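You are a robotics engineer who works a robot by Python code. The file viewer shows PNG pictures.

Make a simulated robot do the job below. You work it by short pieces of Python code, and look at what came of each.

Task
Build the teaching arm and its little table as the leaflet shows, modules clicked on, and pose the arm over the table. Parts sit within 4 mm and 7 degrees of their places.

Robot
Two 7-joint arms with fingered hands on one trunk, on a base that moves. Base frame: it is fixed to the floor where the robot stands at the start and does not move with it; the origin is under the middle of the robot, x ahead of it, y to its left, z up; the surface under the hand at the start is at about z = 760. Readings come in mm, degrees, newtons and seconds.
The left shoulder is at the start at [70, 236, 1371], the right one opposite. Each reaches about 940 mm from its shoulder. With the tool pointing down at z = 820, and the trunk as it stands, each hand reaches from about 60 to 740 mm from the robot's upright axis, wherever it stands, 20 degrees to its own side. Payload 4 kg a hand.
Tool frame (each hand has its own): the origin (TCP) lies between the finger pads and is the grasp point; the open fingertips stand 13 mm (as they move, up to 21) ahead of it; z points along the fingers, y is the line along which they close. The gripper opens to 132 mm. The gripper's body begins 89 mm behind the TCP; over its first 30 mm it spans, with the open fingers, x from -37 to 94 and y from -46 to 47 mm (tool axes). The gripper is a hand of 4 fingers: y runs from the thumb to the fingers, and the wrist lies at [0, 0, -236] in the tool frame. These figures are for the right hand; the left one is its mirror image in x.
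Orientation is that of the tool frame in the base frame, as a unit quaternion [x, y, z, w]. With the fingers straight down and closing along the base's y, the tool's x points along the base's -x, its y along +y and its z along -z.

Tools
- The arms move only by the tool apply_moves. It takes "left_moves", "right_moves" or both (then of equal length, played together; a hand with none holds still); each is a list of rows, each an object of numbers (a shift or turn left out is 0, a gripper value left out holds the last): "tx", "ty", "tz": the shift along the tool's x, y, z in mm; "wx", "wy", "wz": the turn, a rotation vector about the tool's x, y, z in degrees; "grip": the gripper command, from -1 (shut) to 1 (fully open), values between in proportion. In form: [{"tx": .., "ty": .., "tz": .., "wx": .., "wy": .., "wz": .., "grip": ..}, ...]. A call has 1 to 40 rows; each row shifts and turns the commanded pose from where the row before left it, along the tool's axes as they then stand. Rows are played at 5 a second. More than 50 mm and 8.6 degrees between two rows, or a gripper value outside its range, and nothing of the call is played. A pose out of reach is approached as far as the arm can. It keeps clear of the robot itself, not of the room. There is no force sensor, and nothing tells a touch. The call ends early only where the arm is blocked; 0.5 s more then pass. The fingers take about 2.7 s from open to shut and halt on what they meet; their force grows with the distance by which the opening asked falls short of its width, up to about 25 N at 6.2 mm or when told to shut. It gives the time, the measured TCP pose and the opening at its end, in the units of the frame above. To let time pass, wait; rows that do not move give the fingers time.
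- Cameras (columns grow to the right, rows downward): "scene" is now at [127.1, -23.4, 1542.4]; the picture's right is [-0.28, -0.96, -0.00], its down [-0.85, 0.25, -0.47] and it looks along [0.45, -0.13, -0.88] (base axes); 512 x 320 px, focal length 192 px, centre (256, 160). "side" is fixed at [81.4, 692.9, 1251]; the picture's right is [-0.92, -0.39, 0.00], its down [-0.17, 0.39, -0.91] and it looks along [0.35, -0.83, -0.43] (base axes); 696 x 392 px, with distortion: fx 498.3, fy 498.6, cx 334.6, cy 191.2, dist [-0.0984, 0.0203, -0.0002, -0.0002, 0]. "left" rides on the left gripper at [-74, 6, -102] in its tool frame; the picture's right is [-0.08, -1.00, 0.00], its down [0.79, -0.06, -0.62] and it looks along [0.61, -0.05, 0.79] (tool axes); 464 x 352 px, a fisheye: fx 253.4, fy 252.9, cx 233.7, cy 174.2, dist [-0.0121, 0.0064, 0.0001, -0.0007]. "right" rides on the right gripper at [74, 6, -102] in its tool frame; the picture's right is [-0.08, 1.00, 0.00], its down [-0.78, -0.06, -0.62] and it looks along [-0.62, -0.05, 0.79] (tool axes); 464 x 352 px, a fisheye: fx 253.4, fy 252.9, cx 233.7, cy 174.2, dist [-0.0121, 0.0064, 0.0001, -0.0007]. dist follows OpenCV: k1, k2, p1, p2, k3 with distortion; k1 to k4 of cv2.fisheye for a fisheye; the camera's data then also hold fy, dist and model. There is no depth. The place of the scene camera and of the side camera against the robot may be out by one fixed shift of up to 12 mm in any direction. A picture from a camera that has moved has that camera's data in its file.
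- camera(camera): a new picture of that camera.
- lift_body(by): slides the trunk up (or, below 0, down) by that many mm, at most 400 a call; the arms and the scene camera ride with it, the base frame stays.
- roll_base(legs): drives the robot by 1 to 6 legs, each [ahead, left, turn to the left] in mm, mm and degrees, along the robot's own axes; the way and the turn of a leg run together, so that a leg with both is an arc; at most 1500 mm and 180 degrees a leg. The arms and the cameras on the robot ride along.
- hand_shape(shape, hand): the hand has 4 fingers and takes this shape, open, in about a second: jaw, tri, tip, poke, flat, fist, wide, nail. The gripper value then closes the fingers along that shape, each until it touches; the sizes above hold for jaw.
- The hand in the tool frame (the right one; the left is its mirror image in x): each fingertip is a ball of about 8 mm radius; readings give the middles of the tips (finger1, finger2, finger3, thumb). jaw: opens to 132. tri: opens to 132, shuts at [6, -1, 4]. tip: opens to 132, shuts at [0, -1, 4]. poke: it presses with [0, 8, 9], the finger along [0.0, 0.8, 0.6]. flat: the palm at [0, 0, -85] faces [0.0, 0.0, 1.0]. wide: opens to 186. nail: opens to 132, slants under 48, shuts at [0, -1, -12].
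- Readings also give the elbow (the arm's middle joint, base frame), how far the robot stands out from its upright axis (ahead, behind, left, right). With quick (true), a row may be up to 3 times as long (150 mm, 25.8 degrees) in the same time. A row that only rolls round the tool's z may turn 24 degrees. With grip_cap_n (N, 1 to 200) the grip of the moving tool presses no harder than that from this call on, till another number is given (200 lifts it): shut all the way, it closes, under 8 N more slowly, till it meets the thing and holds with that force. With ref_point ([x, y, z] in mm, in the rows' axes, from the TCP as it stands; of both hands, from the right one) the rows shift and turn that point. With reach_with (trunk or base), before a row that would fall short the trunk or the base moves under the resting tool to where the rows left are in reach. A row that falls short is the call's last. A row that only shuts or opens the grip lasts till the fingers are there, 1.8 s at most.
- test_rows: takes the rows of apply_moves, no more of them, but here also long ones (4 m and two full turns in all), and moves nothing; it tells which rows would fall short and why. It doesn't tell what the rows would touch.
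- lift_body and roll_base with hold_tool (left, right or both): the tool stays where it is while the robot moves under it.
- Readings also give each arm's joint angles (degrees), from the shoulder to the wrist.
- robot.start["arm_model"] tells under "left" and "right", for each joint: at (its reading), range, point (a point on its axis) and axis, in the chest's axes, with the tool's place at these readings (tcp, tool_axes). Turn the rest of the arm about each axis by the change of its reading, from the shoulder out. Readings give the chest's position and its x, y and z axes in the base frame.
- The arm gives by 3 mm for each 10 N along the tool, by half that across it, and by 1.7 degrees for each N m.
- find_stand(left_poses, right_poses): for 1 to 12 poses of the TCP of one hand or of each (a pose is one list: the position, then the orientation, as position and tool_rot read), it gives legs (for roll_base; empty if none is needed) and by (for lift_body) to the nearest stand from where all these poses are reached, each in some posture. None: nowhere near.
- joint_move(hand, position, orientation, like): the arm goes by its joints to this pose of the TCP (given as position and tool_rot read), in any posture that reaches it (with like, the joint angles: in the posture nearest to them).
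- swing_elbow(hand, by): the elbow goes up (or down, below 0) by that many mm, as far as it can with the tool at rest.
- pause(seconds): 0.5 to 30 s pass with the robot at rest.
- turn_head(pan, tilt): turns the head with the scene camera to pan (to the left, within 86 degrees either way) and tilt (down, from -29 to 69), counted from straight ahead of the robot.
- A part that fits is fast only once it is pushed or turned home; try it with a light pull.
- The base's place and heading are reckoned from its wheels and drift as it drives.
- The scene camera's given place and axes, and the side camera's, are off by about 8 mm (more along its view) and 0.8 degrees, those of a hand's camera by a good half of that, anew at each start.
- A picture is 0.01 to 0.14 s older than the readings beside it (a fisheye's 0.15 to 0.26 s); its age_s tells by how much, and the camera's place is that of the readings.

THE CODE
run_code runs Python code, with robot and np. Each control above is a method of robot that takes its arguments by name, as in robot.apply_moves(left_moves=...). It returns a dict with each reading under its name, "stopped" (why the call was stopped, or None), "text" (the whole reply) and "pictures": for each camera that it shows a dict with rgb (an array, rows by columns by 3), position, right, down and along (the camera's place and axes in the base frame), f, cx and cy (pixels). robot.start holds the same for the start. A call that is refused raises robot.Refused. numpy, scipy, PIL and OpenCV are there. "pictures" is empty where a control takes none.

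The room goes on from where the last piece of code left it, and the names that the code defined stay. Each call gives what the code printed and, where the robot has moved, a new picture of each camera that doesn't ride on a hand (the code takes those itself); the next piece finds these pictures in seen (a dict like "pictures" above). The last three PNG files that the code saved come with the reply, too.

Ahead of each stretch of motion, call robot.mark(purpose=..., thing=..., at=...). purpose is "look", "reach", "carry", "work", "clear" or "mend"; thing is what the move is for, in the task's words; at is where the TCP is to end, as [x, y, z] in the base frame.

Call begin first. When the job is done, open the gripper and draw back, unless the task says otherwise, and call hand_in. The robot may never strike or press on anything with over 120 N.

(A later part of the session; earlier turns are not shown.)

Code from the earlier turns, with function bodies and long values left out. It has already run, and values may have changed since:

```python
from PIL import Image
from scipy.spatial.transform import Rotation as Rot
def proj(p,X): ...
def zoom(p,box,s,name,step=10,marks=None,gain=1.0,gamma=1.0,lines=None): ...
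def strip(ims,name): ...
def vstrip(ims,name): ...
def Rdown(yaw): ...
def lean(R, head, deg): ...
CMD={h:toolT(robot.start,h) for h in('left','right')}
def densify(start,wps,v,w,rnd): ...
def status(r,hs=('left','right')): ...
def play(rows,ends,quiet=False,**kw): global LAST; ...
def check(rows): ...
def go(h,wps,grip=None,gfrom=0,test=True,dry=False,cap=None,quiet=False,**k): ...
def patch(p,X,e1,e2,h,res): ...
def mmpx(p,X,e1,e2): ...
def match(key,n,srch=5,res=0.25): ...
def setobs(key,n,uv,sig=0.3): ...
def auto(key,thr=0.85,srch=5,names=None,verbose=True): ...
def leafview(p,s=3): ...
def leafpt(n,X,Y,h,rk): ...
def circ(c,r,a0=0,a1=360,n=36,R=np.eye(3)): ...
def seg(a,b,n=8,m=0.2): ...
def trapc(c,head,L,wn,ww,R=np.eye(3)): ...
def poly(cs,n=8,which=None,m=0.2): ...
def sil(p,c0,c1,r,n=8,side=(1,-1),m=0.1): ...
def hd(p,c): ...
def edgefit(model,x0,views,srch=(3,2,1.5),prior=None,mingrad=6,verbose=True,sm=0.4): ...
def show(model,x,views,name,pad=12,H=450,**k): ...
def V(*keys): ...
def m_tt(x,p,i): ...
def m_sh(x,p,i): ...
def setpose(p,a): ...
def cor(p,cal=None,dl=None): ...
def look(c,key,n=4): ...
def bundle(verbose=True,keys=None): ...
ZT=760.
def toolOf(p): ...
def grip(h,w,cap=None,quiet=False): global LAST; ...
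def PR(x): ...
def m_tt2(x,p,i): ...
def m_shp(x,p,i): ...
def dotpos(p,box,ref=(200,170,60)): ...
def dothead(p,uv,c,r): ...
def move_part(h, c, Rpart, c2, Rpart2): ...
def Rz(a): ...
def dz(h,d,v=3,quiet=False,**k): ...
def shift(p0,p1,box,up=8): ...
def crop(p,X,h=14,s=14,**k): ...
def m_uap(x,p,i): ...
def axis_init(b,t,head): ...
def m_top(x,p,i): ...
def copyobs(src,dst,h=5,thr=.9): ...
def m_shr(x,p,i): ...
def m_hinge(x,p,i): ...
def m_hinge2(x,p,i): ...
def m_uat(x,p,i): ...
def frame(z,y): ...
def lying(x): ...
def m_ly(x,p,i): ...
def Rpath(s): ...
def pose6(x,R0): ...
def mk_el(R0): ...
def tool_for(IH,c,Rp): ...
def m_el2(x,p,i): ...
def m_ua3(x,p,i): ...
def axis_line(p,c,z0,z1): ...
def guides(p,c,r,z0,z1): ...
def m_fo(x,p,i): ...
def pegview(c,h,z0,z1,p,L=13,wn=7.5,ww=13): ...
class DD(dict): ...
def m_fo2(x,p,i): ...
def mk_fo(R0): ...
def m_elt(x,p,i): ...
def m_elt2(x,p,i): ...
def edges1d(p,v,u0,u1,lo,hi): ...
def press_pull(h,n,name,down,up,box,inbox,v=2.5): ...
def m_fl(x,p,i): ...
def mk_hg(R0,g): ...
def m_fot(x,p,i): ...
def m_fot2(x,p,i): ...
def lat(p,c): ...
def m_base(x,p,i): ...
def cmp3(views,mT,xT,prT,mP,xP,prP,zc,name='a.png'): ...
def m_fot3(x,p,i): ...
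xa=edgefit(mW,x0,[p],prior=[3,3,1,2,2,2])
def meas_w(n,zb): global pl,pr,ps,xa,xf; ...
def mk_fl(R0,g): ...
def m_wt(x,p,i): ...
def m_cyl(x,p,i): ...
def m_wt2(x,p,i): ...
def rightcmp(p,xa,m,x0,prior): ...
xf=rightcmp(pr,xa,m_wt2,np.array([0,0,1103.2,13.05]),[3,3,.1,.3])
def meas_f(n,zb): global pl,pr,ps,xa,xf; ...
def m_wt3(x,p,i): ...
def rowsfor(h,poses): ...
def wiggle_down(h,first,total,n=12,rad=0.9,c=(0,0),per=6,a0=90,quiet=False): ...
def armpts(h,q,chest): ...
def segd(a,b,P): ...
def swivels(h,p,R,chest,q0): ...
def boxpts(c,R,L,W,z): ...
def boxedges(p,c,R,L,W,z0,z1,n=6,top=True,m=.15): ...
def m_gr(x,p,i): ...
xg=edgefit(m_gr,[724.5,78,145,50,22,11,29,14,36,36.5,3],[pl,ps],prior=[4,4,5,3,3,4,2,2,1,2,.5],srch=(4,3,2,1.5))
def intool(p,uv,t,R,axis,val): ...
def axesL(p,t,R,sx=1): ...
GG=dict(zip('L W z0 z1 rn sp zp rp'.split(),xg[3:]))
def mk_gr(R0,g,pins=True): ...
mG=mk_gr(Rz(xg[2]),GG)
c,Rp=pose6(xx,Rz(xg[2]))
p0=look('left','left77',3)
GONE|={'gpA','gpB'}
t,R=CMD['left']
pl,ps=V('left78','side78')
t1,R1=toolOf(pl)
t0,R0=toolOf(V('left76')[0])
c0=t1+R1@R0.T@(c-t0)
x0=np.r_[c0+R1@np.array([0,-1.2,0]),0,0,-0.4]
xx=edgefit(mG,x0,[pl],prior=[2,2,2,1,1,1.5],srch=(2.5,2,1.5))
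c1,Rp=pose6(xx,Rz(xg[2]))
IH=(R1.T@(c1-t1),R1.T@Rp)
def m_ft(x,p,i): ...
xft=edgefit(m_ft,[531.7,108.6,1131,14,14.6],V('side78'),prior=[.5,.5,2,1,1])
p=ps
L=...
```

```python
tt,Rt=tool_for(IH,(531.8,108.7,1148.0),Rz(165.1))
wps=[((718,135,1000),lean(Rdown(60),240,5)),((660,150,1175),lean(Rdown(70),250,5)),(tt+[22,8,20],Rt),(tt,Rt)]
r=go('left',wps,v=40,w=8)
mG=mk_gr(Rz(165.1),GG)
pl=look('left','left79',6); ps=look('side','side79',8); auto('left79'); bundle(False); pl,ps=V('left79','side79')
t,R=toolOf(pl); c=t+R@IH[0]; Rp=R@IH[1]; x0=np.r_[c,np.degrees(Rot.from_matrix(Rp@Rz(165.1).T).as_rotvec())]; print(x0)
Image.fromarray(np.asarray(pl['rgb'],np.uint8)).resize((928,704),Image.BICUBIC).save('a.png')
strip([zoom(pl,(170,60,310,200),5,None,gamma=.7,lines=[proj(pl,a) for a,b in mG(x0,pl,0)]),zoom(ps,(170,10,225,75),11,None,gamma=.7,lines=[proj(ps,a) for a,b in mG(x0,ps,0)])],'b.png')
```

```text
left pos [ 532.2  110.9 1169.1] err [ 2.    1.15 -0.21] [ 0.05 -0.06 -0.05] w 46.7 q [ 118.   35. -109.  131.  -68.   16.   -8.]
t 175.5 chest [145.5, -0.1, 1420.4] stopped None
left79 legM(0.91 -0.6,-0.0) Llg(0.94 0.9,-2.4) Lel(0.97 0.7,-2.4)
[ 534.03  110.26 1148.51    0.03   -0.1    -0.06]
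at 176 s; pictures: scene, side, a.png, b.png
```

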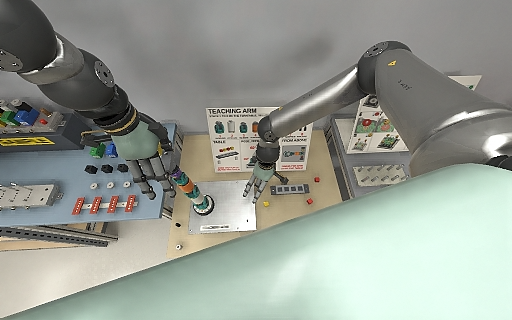

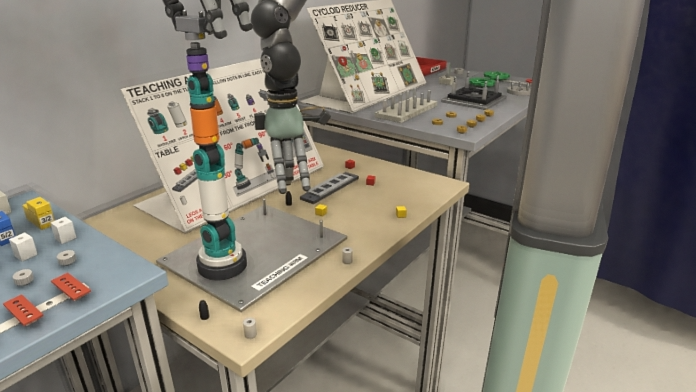

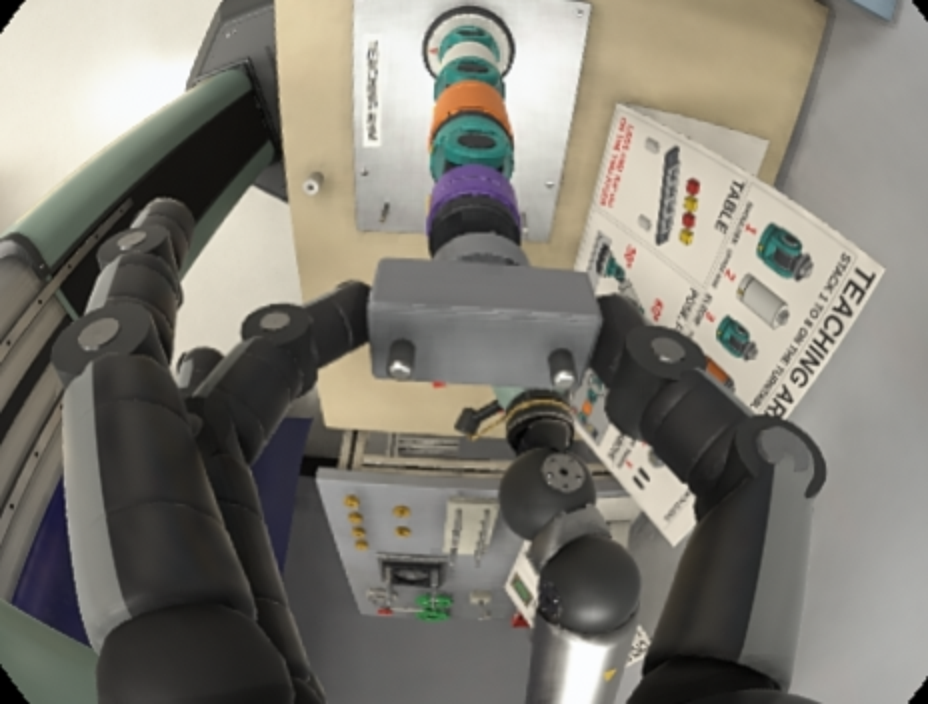

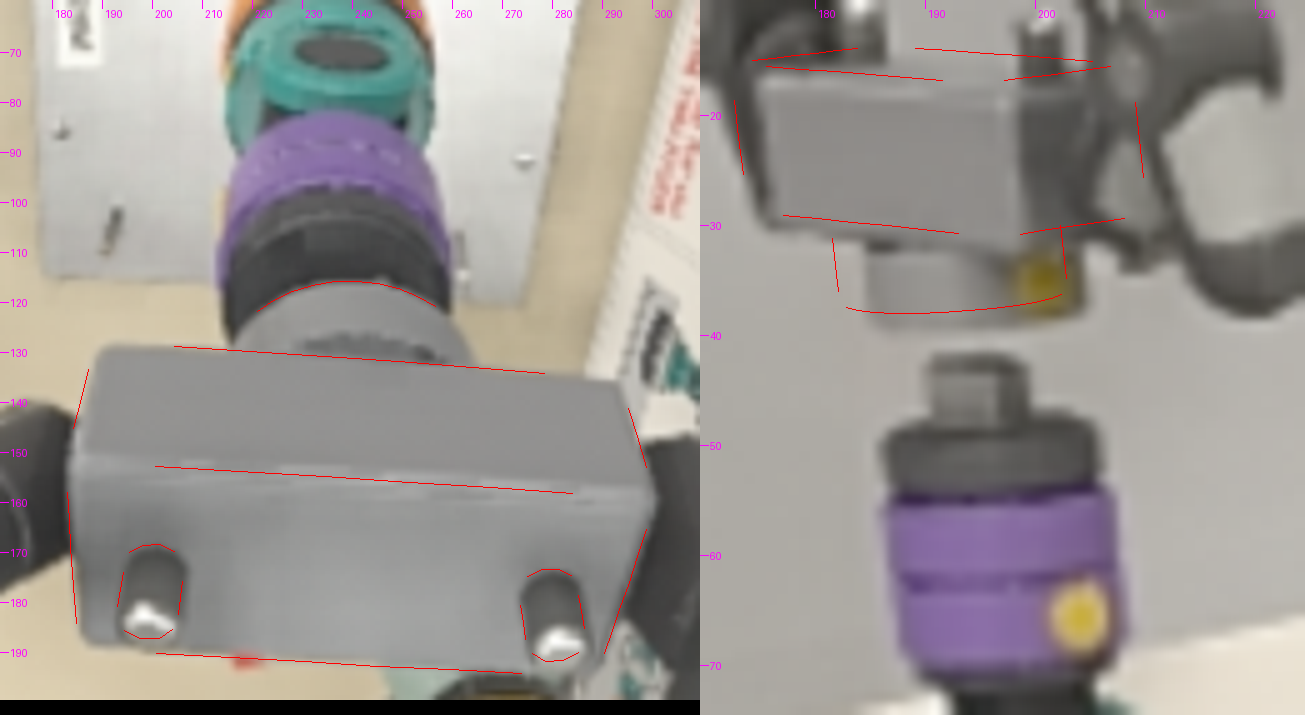

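```python
def m_ft2(x,p,i):
    cx,cy,z,r,rb=x; a=hd(p,(cx,cy,0))
    return sil(p,(cx,cy,z-26),(cx,cy,z-9),rb,8)+[circ((cx,cy,z-27.6),rb,a-60,a+60,14),circ((cx,cy,z-7.3),r+.1,a-60,a+60,14)]
def m_nk(x,p,i):
    cx,cy,z,r=x; a=hd(p,(cx,cy,0))
    return [circ((cx,cy,z+.3),r,a-65,a+65,12)]+sil(p,(cx,cy,z+1),(cx,cy,z+9),r,6)
def meas_g(n,zb,new=True):
    global pl,ps,xa,xf
    if new: look('left','left%d'%n,6); look('side','side%d'%n,8); auto('left%d'%n,verbose=False); bundle(False)
    pl,ps=V('left%d'%n,'side%d'%n)
    t,R=toolOf(pl); c=t+R@IH[0]; Rp=R@IH[1]; x0=np.r_[c,np.degrees(Rot.from_matrix(Rp@Rz(165.1).T).as_rotvec())]
    xa=edgefit(mG,x0,[pl],prior=[2,2,2,1,1,1.5],srch=(2.5,2,1.5))
    xs=edgefit(m_ft,xft,[ps],prior=[2,2,.3,.3,.3],srch=(2,1.5,1)); xn=edgefit(m_nk,[531.8,108.7,zb,13.9],[ps],prior=[2,2,3,1],srch=(2.5,1.5,1))
    ztop=xa[2]-(xn[2]-xs[2])
    xf=edgefit(m_ft2,np.r_[xa[:2],ztop,13.9,14.7],[pl],prior=[3,3,.3,.3,.3],srch=(3,2,1.5))
    l1,l2=lat(pl,xf),lat(ps,xs); e1=l1@(xf[:2]-xa[:2]); e2=l2@(xs[:2]-xn[:2])
    print('gap',xn[2]-xs[2],'left diff',xf[:2]-xa[:2],'lat',e1,l1,'side',e2,'-> solve',np.linalg.solve([l1,l2],[e1,e2]))
    strip([zoom(pl,(190,60,290,160),6,None,gamma=.7,lines=[proj(pl,a) for a,b in mG(xa,pl,0)+m_ft2(xf,pl,0)]),zoom(ps,(175,20,215,70),12,None,gamma=.7,lines=[proj(ps,a) for a,b in m_nk(xn,ps,0)+m_ft(xs,ps,0)])],'a.png')
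meas_g(79,1147,False)
```

```text
[ 534.24  110.12 1148.45    0.12   -0.15    0.04] med res px 0.19 n 61
[ 531.84  108.7  1131.97   13.86   14.73] med res px 0.10 n 32
[ 531.61  108.59 1145.95   13.81] med res px 0.10 n 24
[ 532.88  111.28 1134.46   13.84   14.61] med res px 0.23 n 39
gap 13.983668485762564 left diff [-1.36  1.16] lat -1.5204894233372288 [ 0.99 -0.16] side 0.24651109573396485 -> solve [-1.23  1.97]
at 176 s; pictures: a.png
```

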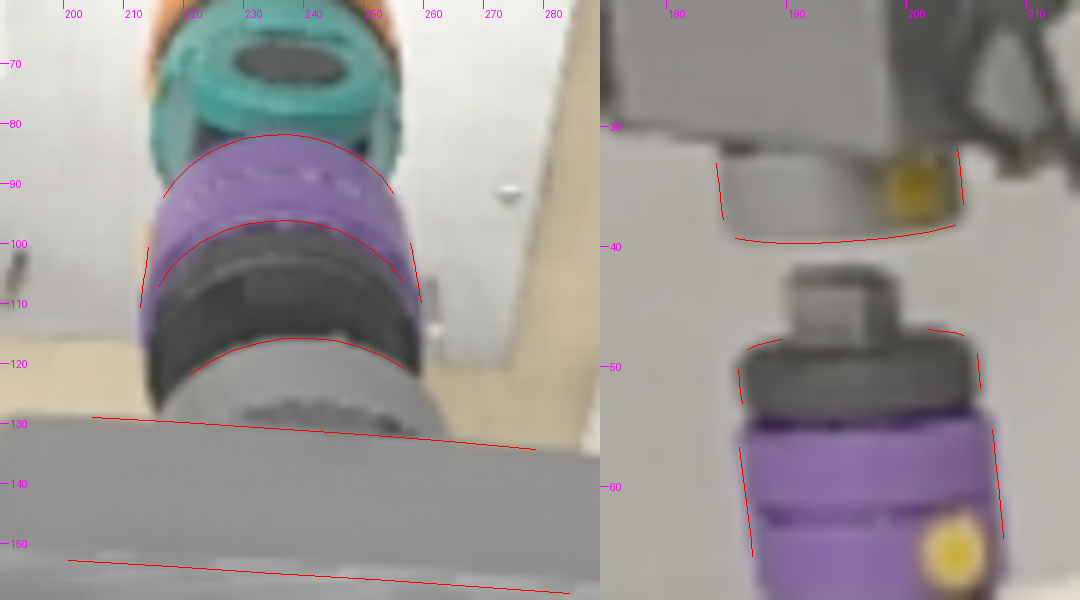

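```python
t,R=CMD['left']; r=go('left',[(t+[-1.3,1.6,-1.8],R)],v=4,ease=False,test=False)
meas_g(80,1144.2)
```

```text
left pos [ 530.7  111.8 1166.3] err [ 1.8   0.45 -1.21] [-0.02  0.03 -0.05] w 46.7 q [ 118.   35. -109.  132.  -68.   16.   -8.]
t 176.0 chest [145.2, 0.1, 1420.4] stopped None
[ 532.03  110.64 1145.85    0.01    0.13    0.02] med res px 0.21 n 65
[ 531.85  108.71 1131.97   13.87   14.72] med res px 0.10 n 32
[ 531.21  108.28 1144.88   13.85] med res px 0.10 n 21
[ 532.34  111.07 1132.93   13.61   14.67] med res px 0.17 n 41
gap 12.91597708370341 left diff [0.3  0.43] lat 0.24120755859500317 [ 0.99 -0.14] side 0.7725756525068406 -> solve [0.36 0.8 ]
at 176 s; pictures: scene, side, a.png
```

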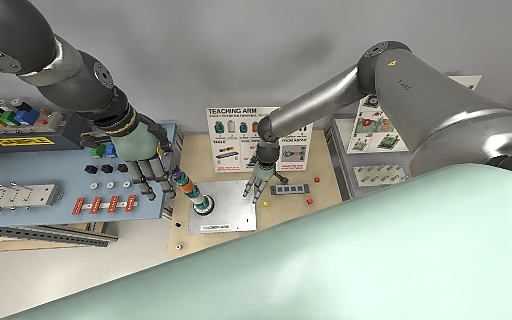

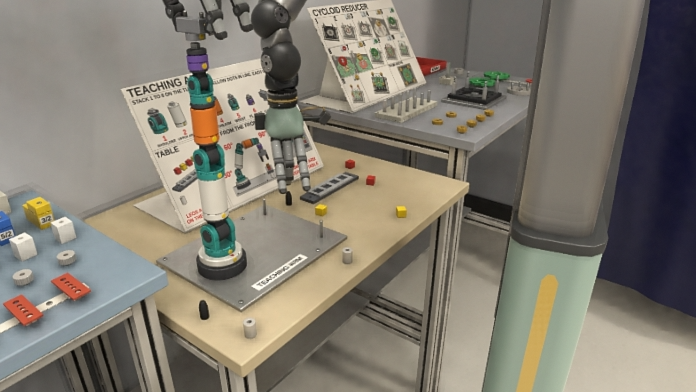

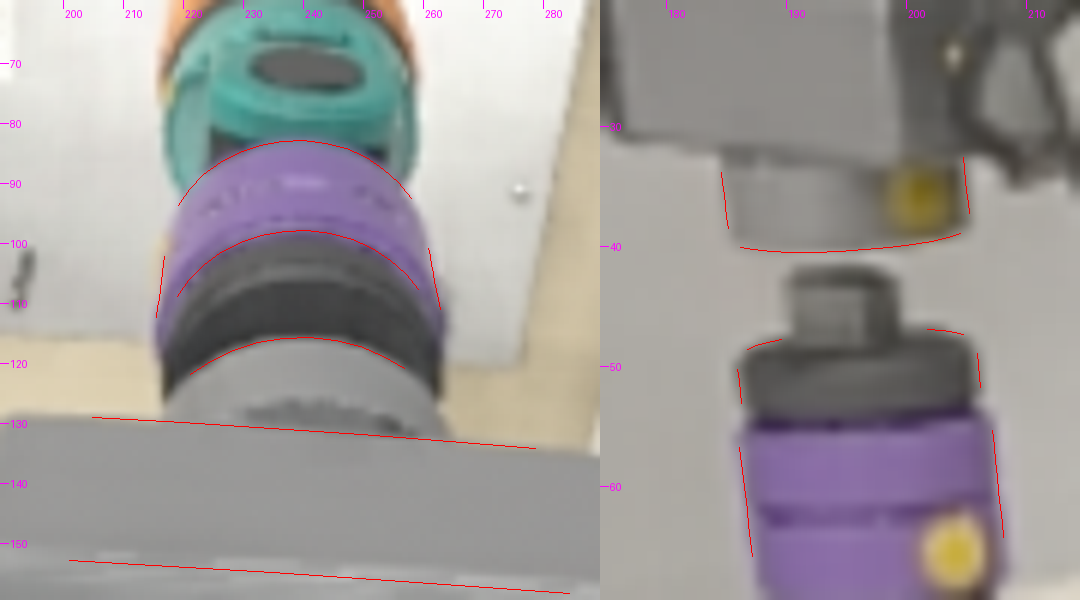

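```python
s0=ps; p0=pl
r=wiggle_down('left',2.2,6.6,n=12,c=(0.3,0.6),rad=0.8)
pl=look('left','left81',4); ps=look('side','side81',6)
print('in hand',shift(p0,pl,(190,145,290,195)),'flange',shift(s0,ps,(184,55,210,72)))
xn=edgefit(m_nk,[531.8,108.7,1139,13.9],[ps],prior=[2,2,3,1],srch=(2.5,1.5,1))
strip([zoom(pl,(170,60,310,200),4,None,gamma=.7),zoom(ps,(170,10,225,75),10,None,gamma=.7)],'a.png')
```

```text
left pos [ 528.8  113.1 1162.3] err [-0.4   1.15  1.39] [-0.22 -0.27 -0.03] w 46.7 q [ 117.   35. -109.  131.  -68.   15.   -9.]
t 179.1 chest [143.4, 0.2, 1420.4] stopped None
in hand (array([-0.62,  1.  ]), 0.969) flange (array([0., 0.]), 0.994)
[ 531.39  108.35 1140.52   13.85] med res px 0.03 n 24
at 179 s; pictures: scene, side, a.png
```

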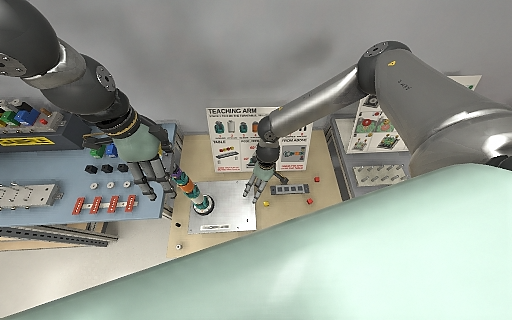

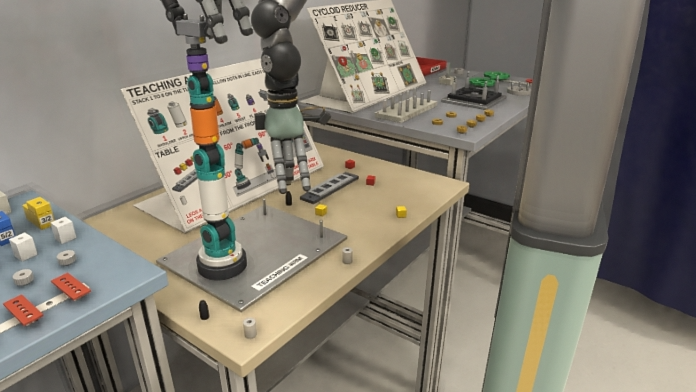

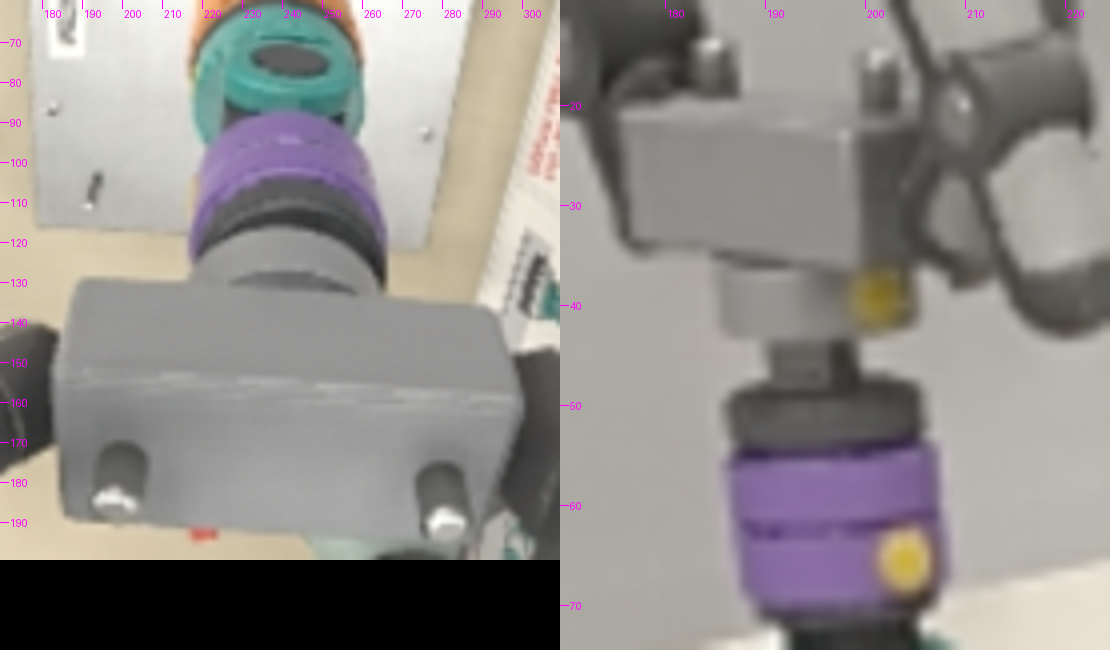

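```python
auto('left81',verbose=False); bundle(False)
meas_g(81,1140.5,False)
```

```text
[ 530.77  111.85 1141.86    0.05   -0.38   -0.15] med res px 0.20 n 59
[ 531.82  108.78 1131.96   13.86   14.73] med res px 0.11 n 32
[ 531.34  108.39 1140.58   13.86] med res px 0.04 n 24
[ 532.43  111.35 1133.23   13.31   14.47] med res px 0.25 n 40
gap 8.618947339098895 left diff [ 1.66 -0.5 ] lat 1.7055770337504315 [ 0.99 -0.12] side 0.620511167485337 -> solve [ 1.6  -1.03]
at 179 s; pictures: a.png
```

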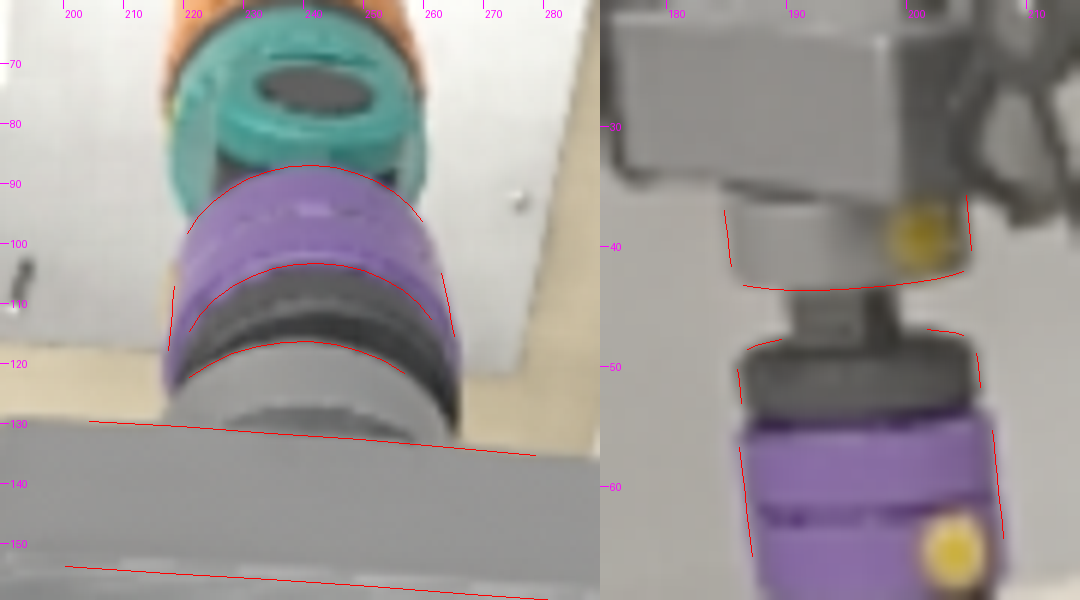

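```python
t,R=CMD['left']; s0=ps; p0=pl
P=[(t+[0.3,-0.1,1.8],R),(t+[1.2,-0.5,2.2],R),(t+[1.7,-0.8,2.0],R)]
for i in range(10):
    a=2*np.pi*i/6; P.append((t+[1.6+.7*np.cos(a),-0.75+.7*np.sin(a),1.6-0.25*i],R))
P.append((t+[1.6,-0.75,-1.0],R))
r=play(*rowsfor('left',P))
pl=look('left','left82',4); ps=look('side','side82',6)
print('in hand',shift(p0,pl,(190,145,290,195)),'flange',shift(s0,ps,(184,55,210,72)))
xn=edgefit(m_nk,[531.8,108.7,1138,13.9],[ps],prior=[2,2,3,1],srch=(2.5,1.5,1))
strip([zoom(pl,(170,60,310,200),4,None,gamma=.7),zoom(ps,(170,10,225,75),10,None,gamma=.7)],'a.png')
```

```text
left pos [ 531.7  111.7 1162.4] err [0.9  0.5  2.49] [-0.22 -0.27 -0.11] w 46.7 q [ 117.   35. -109.  131.  -68.   15.   -9.]
t 182.2 chest [143.2, 0.1, 1420.4] stopped None
in hand (array([-0.25,  0.12]), 0.981) flange (array([-0.5,  0. ]), 0.981)
[ 532.15  108.9  1140.59   13.83] med res px 0.08 n 24
at 182 s; pictures: scene, side, a.png
```

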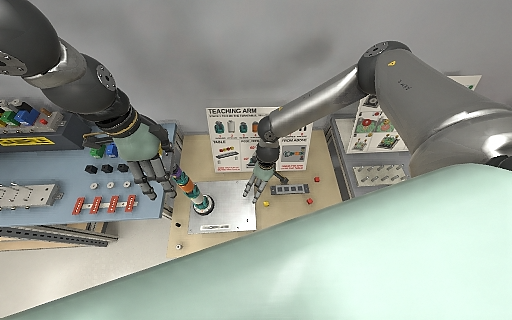

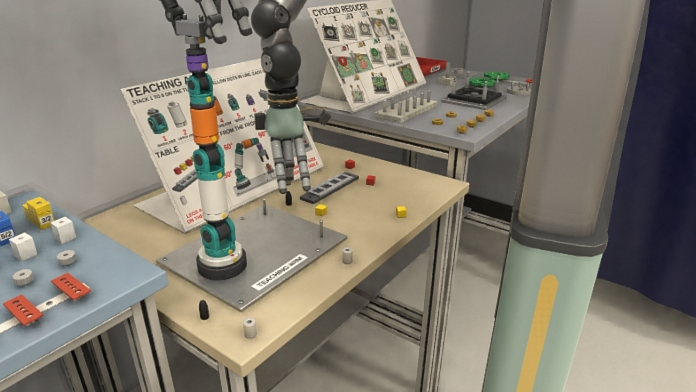

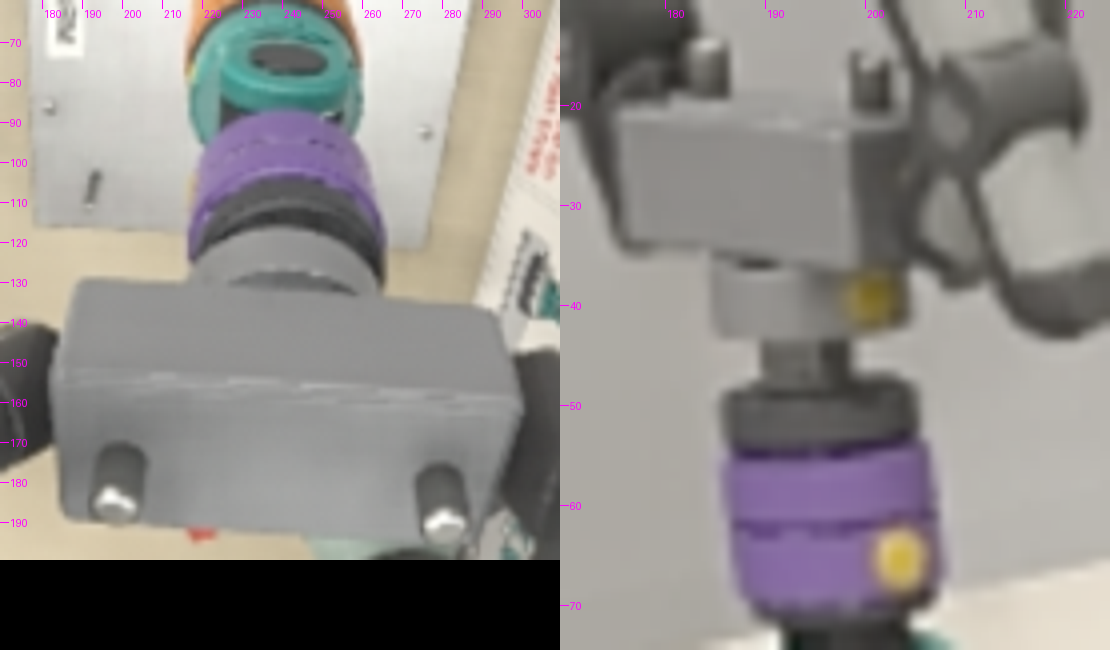

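```python
t,R=CMD['left']
robot.mark(purpose='mend',thing='gripper module stands on the peg tip: lift and re-centre',at=[float(t[0]),float(t[1]),float(t[2]+6)])
r=dz('left',6.0,v=4)
meas_g(83,1143)
```

```text
left pos [ 531.5  111.4 1165.2] err [ 0.7   0.2  -0.71] [ 0.    0.19 -0.06] w 46.5 q [ 117.   35. -109.  131.  -68.   15.   -9.]
t 183.3 chest [145.4, 0.7, 1420.4] stopped None
[ 532.93  110.53 1144.17    0.06   -0.03   -0.13] med res px 0.26 n 63
[ 532.17  108.91 1131.97   13.87   14.76] med res px 0.11 n 32
[ 532.17  108.96 1142.95   13.87] med res px 0.10 n 24
[ 533.72  110.29 1133.2    13.7    14.79] med res px 0.21 n 41
gap 10.971764011672803 left diff [ 0.79 -0.24] lat 0.8116770294264685 [ 0.99 -0.14] side -0.024730698876286598 -> solve [ 0.69 -0.92]
at 183 s; pictures: scene, side, a.png
```

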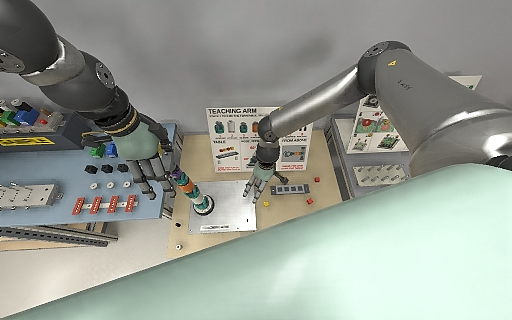

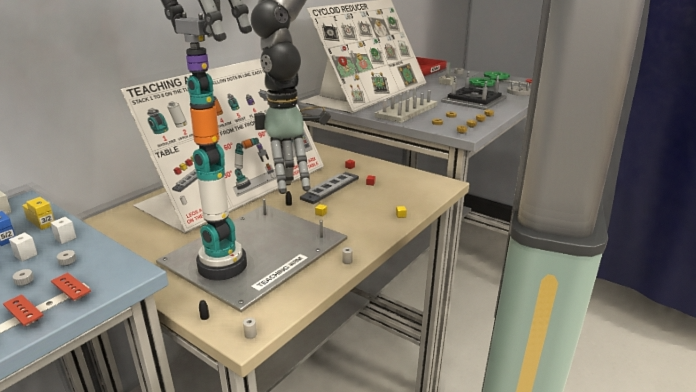

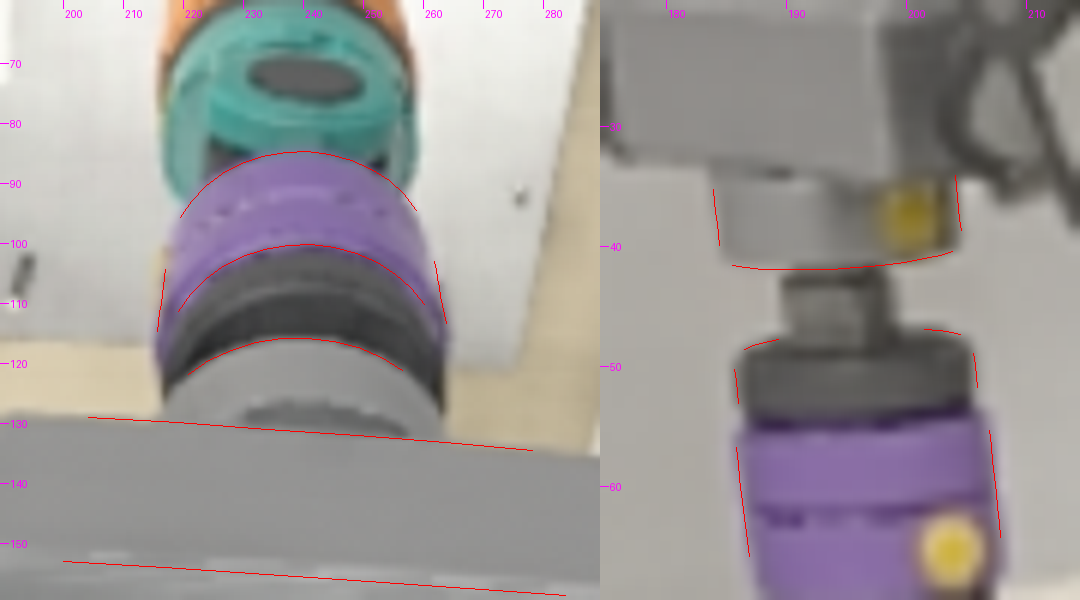

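```python
t,R=CMD['left']
robot.mark(purpose='carry',thing='gripper module onto the flange peg',at=[float(t[0]+.7),float(t[1]-.6),float(t[2]-6)])
r=go('left',[(t+[0.7,-0.6,-0.6],R)],v=4,ease=False,test=False)
meas_g(84,1142.3)
```

```text
left pos [ 531.9  111.2 1165.4] err [0.4  0.6  0.09] [ 0.    0.19 -0.06] w 46.5 q [ 117.   35. -109.  131.  -68.   15.   -9.]
t 183.8 chest [145.3, 0.6, 1420.4] stopped None
[ 533.1   109.99 1143.97    0.08   -0.04   -0.18] med res px 0.27 n 64
[ 532.19  108.92 1131.97   13.87   14.76] med res px 0.11 n 32
[ 532.38  108.99 1142.38   13.83] med res px 0.09 n 24
[ 533.6   110.19 1133.56   13.67   14.7 ] med res px 0.15 n 41
gap 10.405696846564751 left diff [0.5 0.2] lat 0.46955670433173596 [ 0.99 -0.14] side -0.19733783659578008 -> solve [ 0.36 -0.78]
at 184 s; pictures: scene, side, a.png
```

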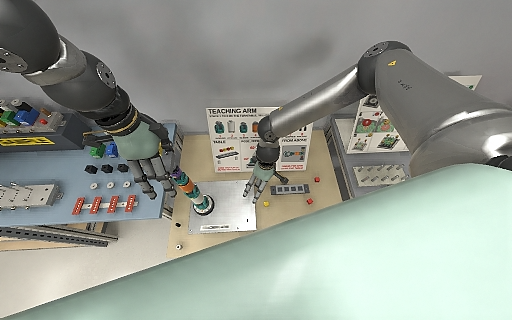

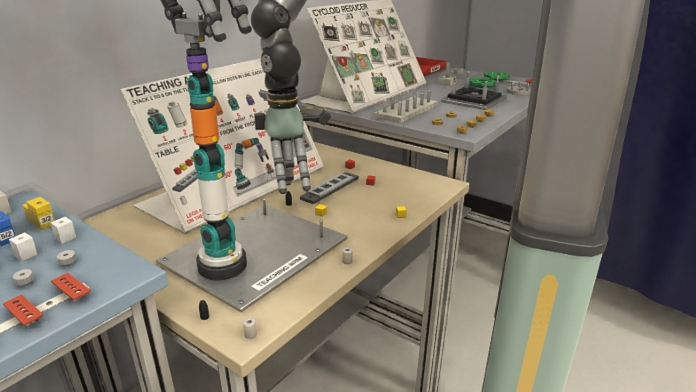

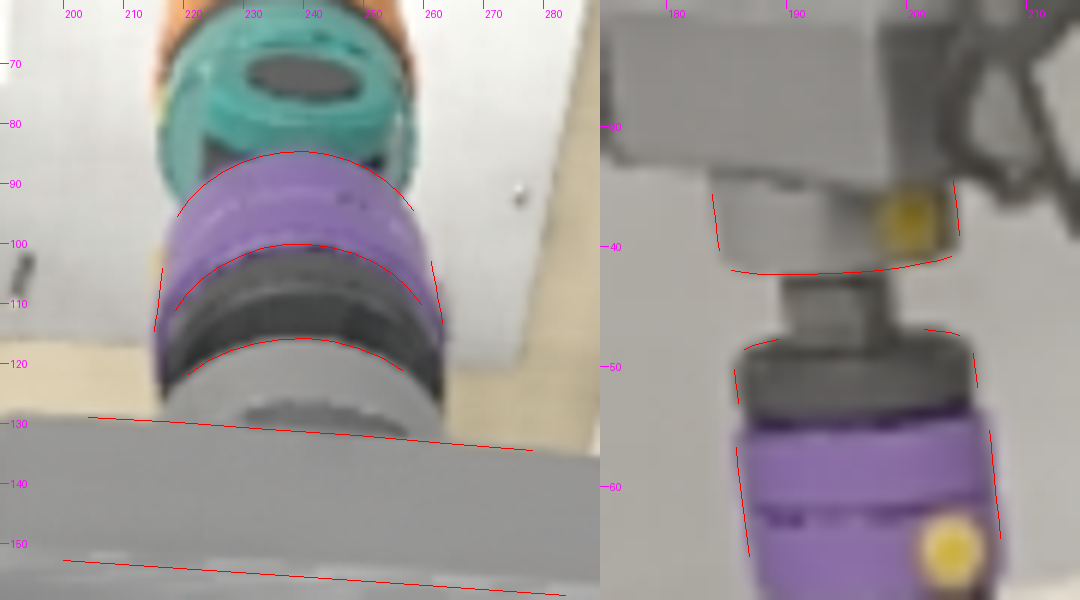

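```python
t,R=CMD['left']; s0=ps; p0=pl
r=go('left',[(t+[0.35,-0.3,-0.4],R),(t+[0.35,-0.3,-4.6],R)],v=1.2,rnd=0.2,ease=False,test=False)
pl=look('left','left85',4); ps=look('side','side85',6)
print('in hand',shift(p0,pl,(190,145,290,195)),'flange',shift(s0,ps,(184,55,210,72)))
xn=edgefit(m_nk,[532.2,108.9,1139,13.9],[ps],prior=[2,2,3,1],srch=(2.5,1.5,1))
strip([zoom(pl,(170,60,310,200),4,None,gamma=.7),zoom(ps,(170,10,225,75),10,None,gamma=.7)],'a.png')
```

```text
left pos [ 533.   112.2 1159.5] err [ 1.15  1.9  -1.21] [-0.09  0.12 -0.05] w 46.5 q [ 116.   35. -109.  131.  -68.   14.   -9.]
t 184.9 chest [145.3, 0.7, 1420.4] stopped None
in hand (array([-0.12,  0.12]), 0.987) flange (array([-0.12,  0.  ]), 0.993)
[ 532.36  109.06 1137.9    13.78] med res px 0.09 n 24
at 185 s; pictures: scene, side, a.png
```

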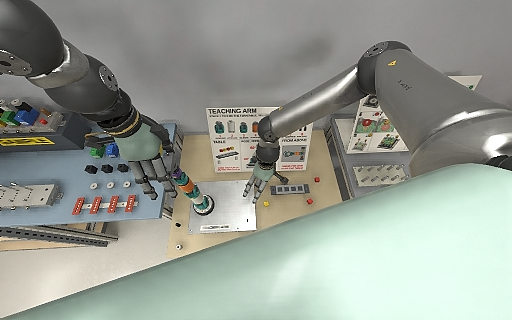

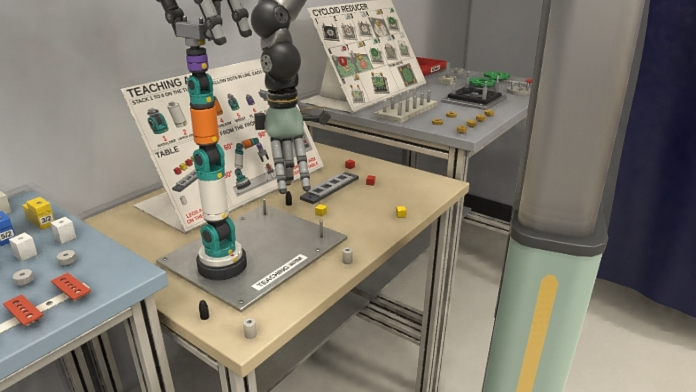

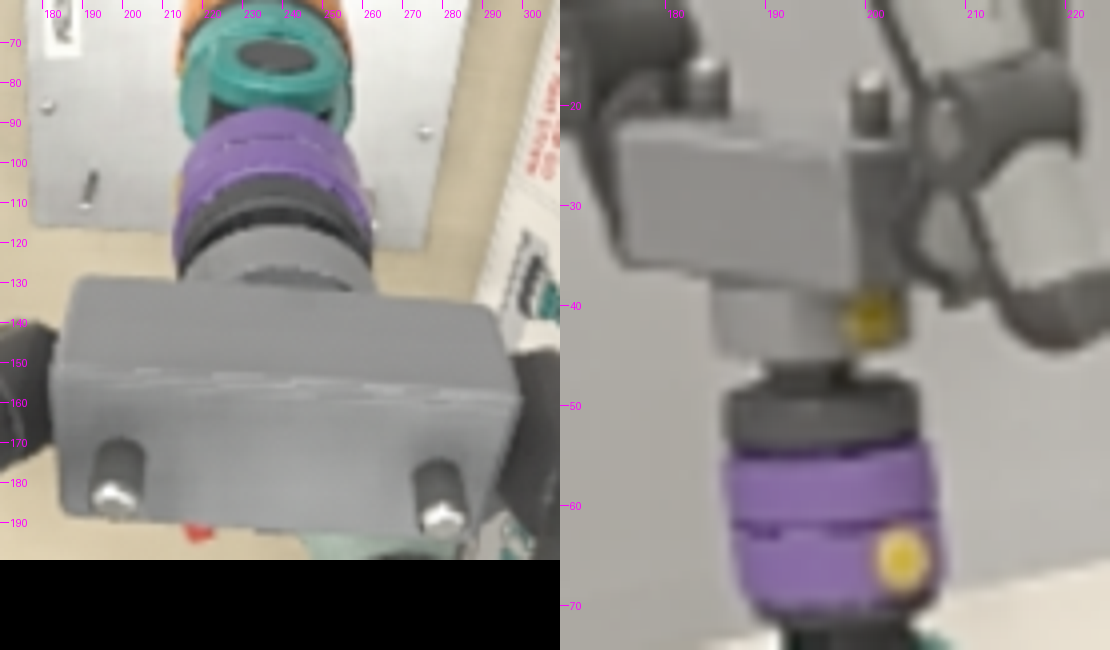

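```python
S,P=press_pull('left',86,'gripper module',12.0,9.6,(178,28,203,45),(190,145,290,195))
strip([zoom(s,(170,10,225,75),8,None,gamma=.7) for s in S],'a.png')
for p in S[1:]: xn=edgefit(m_nk,[532.3,109,1132,13.8],[p],prior=[2,2,3,.3],srch=(2.5,1.5,1))
print('flange',shift(S[0],S[2],(184,55,210,72)))
```

```text
left pos [ 533.   109.8 1153.6] err [ 1.15 -0.5   4.89] [-0.18  0.05 -0.05] w 47.3 q [ 115.   35. -110.  130.  -68.   13.  -10.]
t 186.2 chest [143.7, 1.7, 1419.3] stopped None
press: part (array([0.5, 4. ]), 0.968) in hand (array([1.88, 1.88]), 0.943)
left pos [ 531.5  110.4 1156.3] err [-0.35  0.1  -2.01] [-0.16  0.21 -0.13] w 46.3 q [ 116.   35. -109.  131.  -68.   14.   -9.]
t 187.0 chest [146.2, 1.8, 1418.7] stopped None
pull: part (array([0., 0.]), 0.982) in hand (array([ 0.12, -1.88]), 0.962)
[ 532.31  108.95 1132.53   13.77] med res px 0.09 n 23
[ 532.04  108.79 1132.48   13.82] med res px 0.07 n 24
flange (array([0.25, 0.  ]), 0.991)
at 187 s; pictures: scene, side, a.png
```

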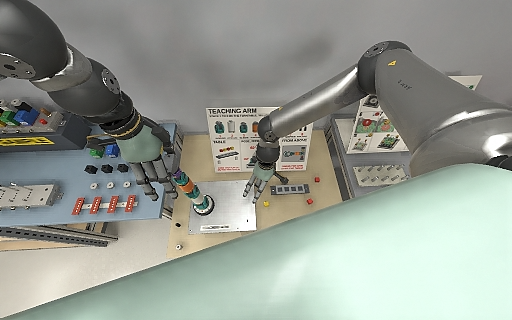

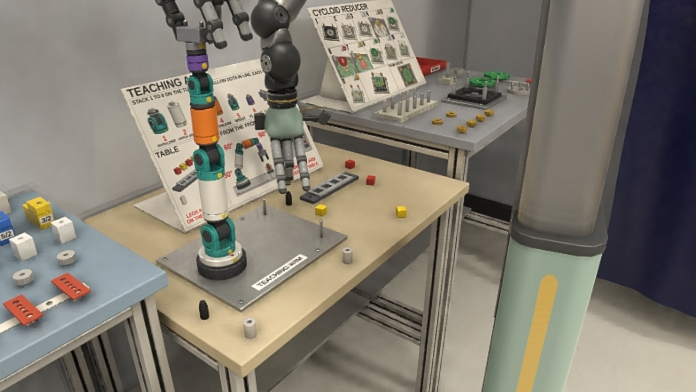

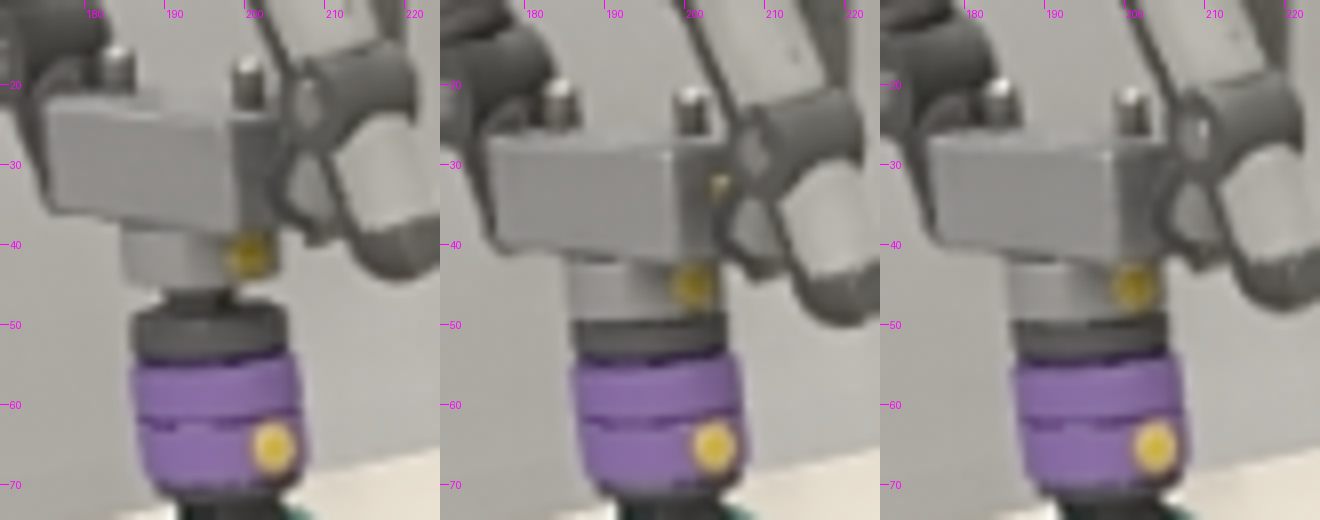

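```python
r=dz('left',1.8,v=4); s3=look('side','side89',8); p3=look('left','left89',4)
print('pull: part',shift(S[1],s3,(178,28,203,50)),'in hand',shift(P[2],p3,(190,145,290,195)))
# finger f2 from right75
pr=V('right75')[0]; ps=s3
strip([crop(pr,(544,-156,775),24,14,gamma=.45),crop(V('side60')[0],(544,-156,775),12,28,gamma=.45),crop(V('side60')[0],(486,227,775),14,24,gamma=.45)],'a.png')
```

```text
left pos [ 532.1  110.2 1155.6] err [ 0.25 -0.1  -4.51] [-0.16  0.21 -0.13] w 46.3 q [ 116.   35. -109.  131.  -68.   14.   -9.]
t 187.5 chest [146.5, 1.9, 1418.9] stopped None
pull: part (array([ 0.12, -0.12]), 0.979) in hand (array([-0.88, -1.25]), 0.969)
at 188 s; pictures: scene, side
```

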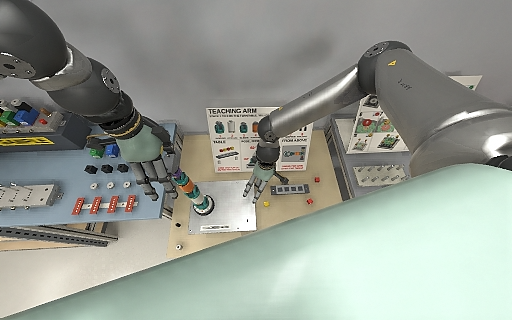

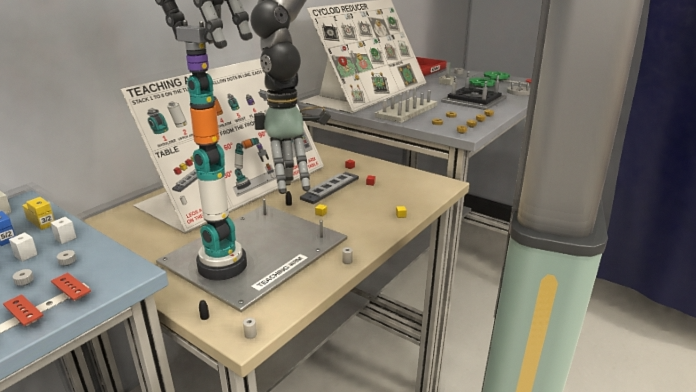

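```python
pr=look('right','right90',8); auto('right90'); bundle(False); pr=V('right90')[0]; ps=V('side60')[0]
strip([crop(pr,(544,-156,775),24,12,gamma=.45),crop(ps,(544,-156,775),12,24,gamma=.45),crop(ps,(486,227,775),14,20,gamma=.45)],'f.png')
```

```text
right90 hL(0.92 0.7,0.9) Llg(0.93 -1.3,0.4) Lcu(0.89 -0.5,0.4)
at 188 s; pictures: f.png
```

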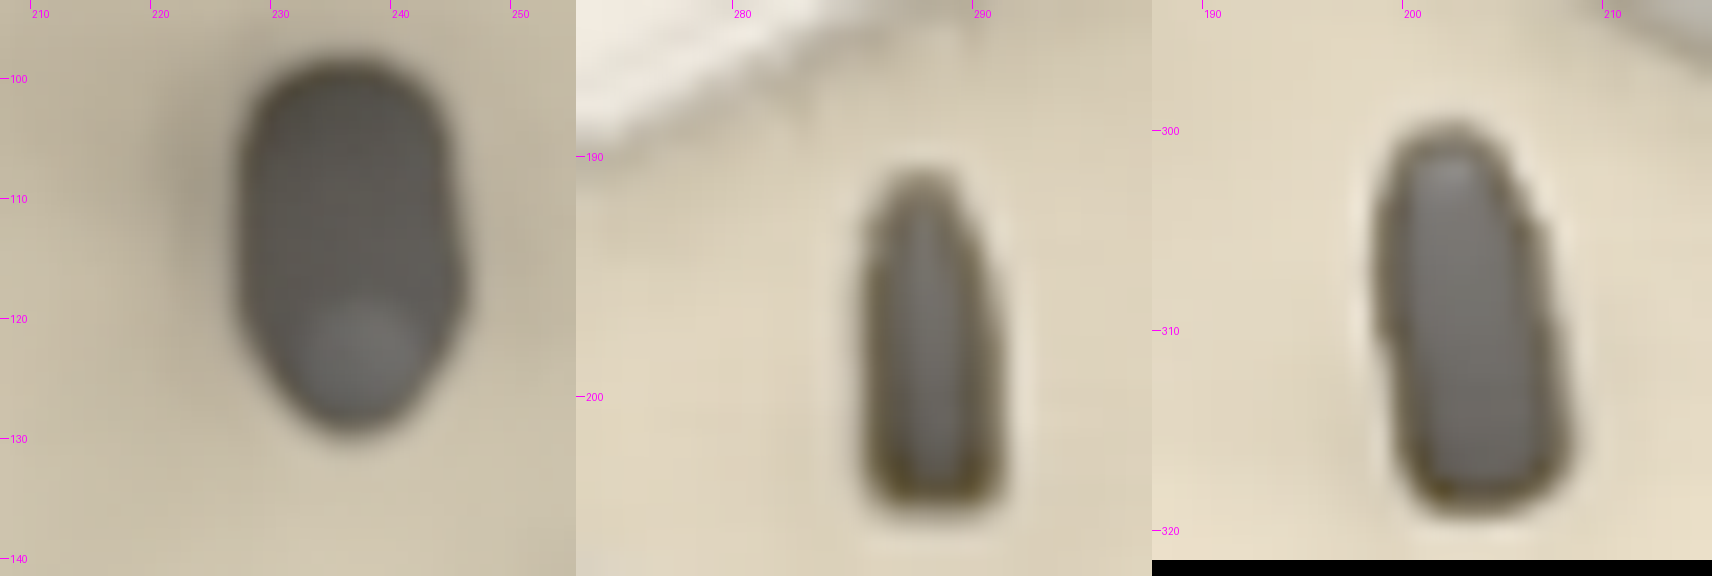

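```python
def fing(p,c,R,r,h,rt,hc=19):
    z=R[:,2]; d=R.T@(p['position']-c); a=np.degrees(np.arctan2(d[1],d[0]))
    return [circ(c+z*.2,r,a-70,a+70,12,R)]+sil(p,c+z*1,c+z*hc,r,8)+[circ(c+z*h,rt,a+115,a+245,8,R)]
def m_f(x,p,i): return fing(p,np.array([x[0],x[1],ZT]),np.eye(3),*x[2:5])
xf2=edgefit(m_f,[544,-156,6.3,29,3.7],[pr,ps],srch=(4,3,2,1.5),prior=[5,5,2,4,2])
xf1=edgefit(m_f,[486,227,*xf2[2:]],[ps,V('left60')[0]][:1],srch=(3,2,1.5),prior=[5,5,.3,1,.5])
vstrip([show(m_f,xf2,[pr,ps],None,gamma=.5),show(m_f,xf1,[ps],None,gamma=.5)],'a.png')
t,R=toolOf(pr); print(t,CMD['right'][0])
```

```text
[ 540.46 -154.84    6.47   29.14    3.92] med res px 0.10 n 72
[485.22 226.53   6.5   29.1    3.9 ] med res px 0.09 n 36
[ 545.53 -156.16  830.06] [ 544. -156.  828.]
at 188 s; pictures: a.png
```

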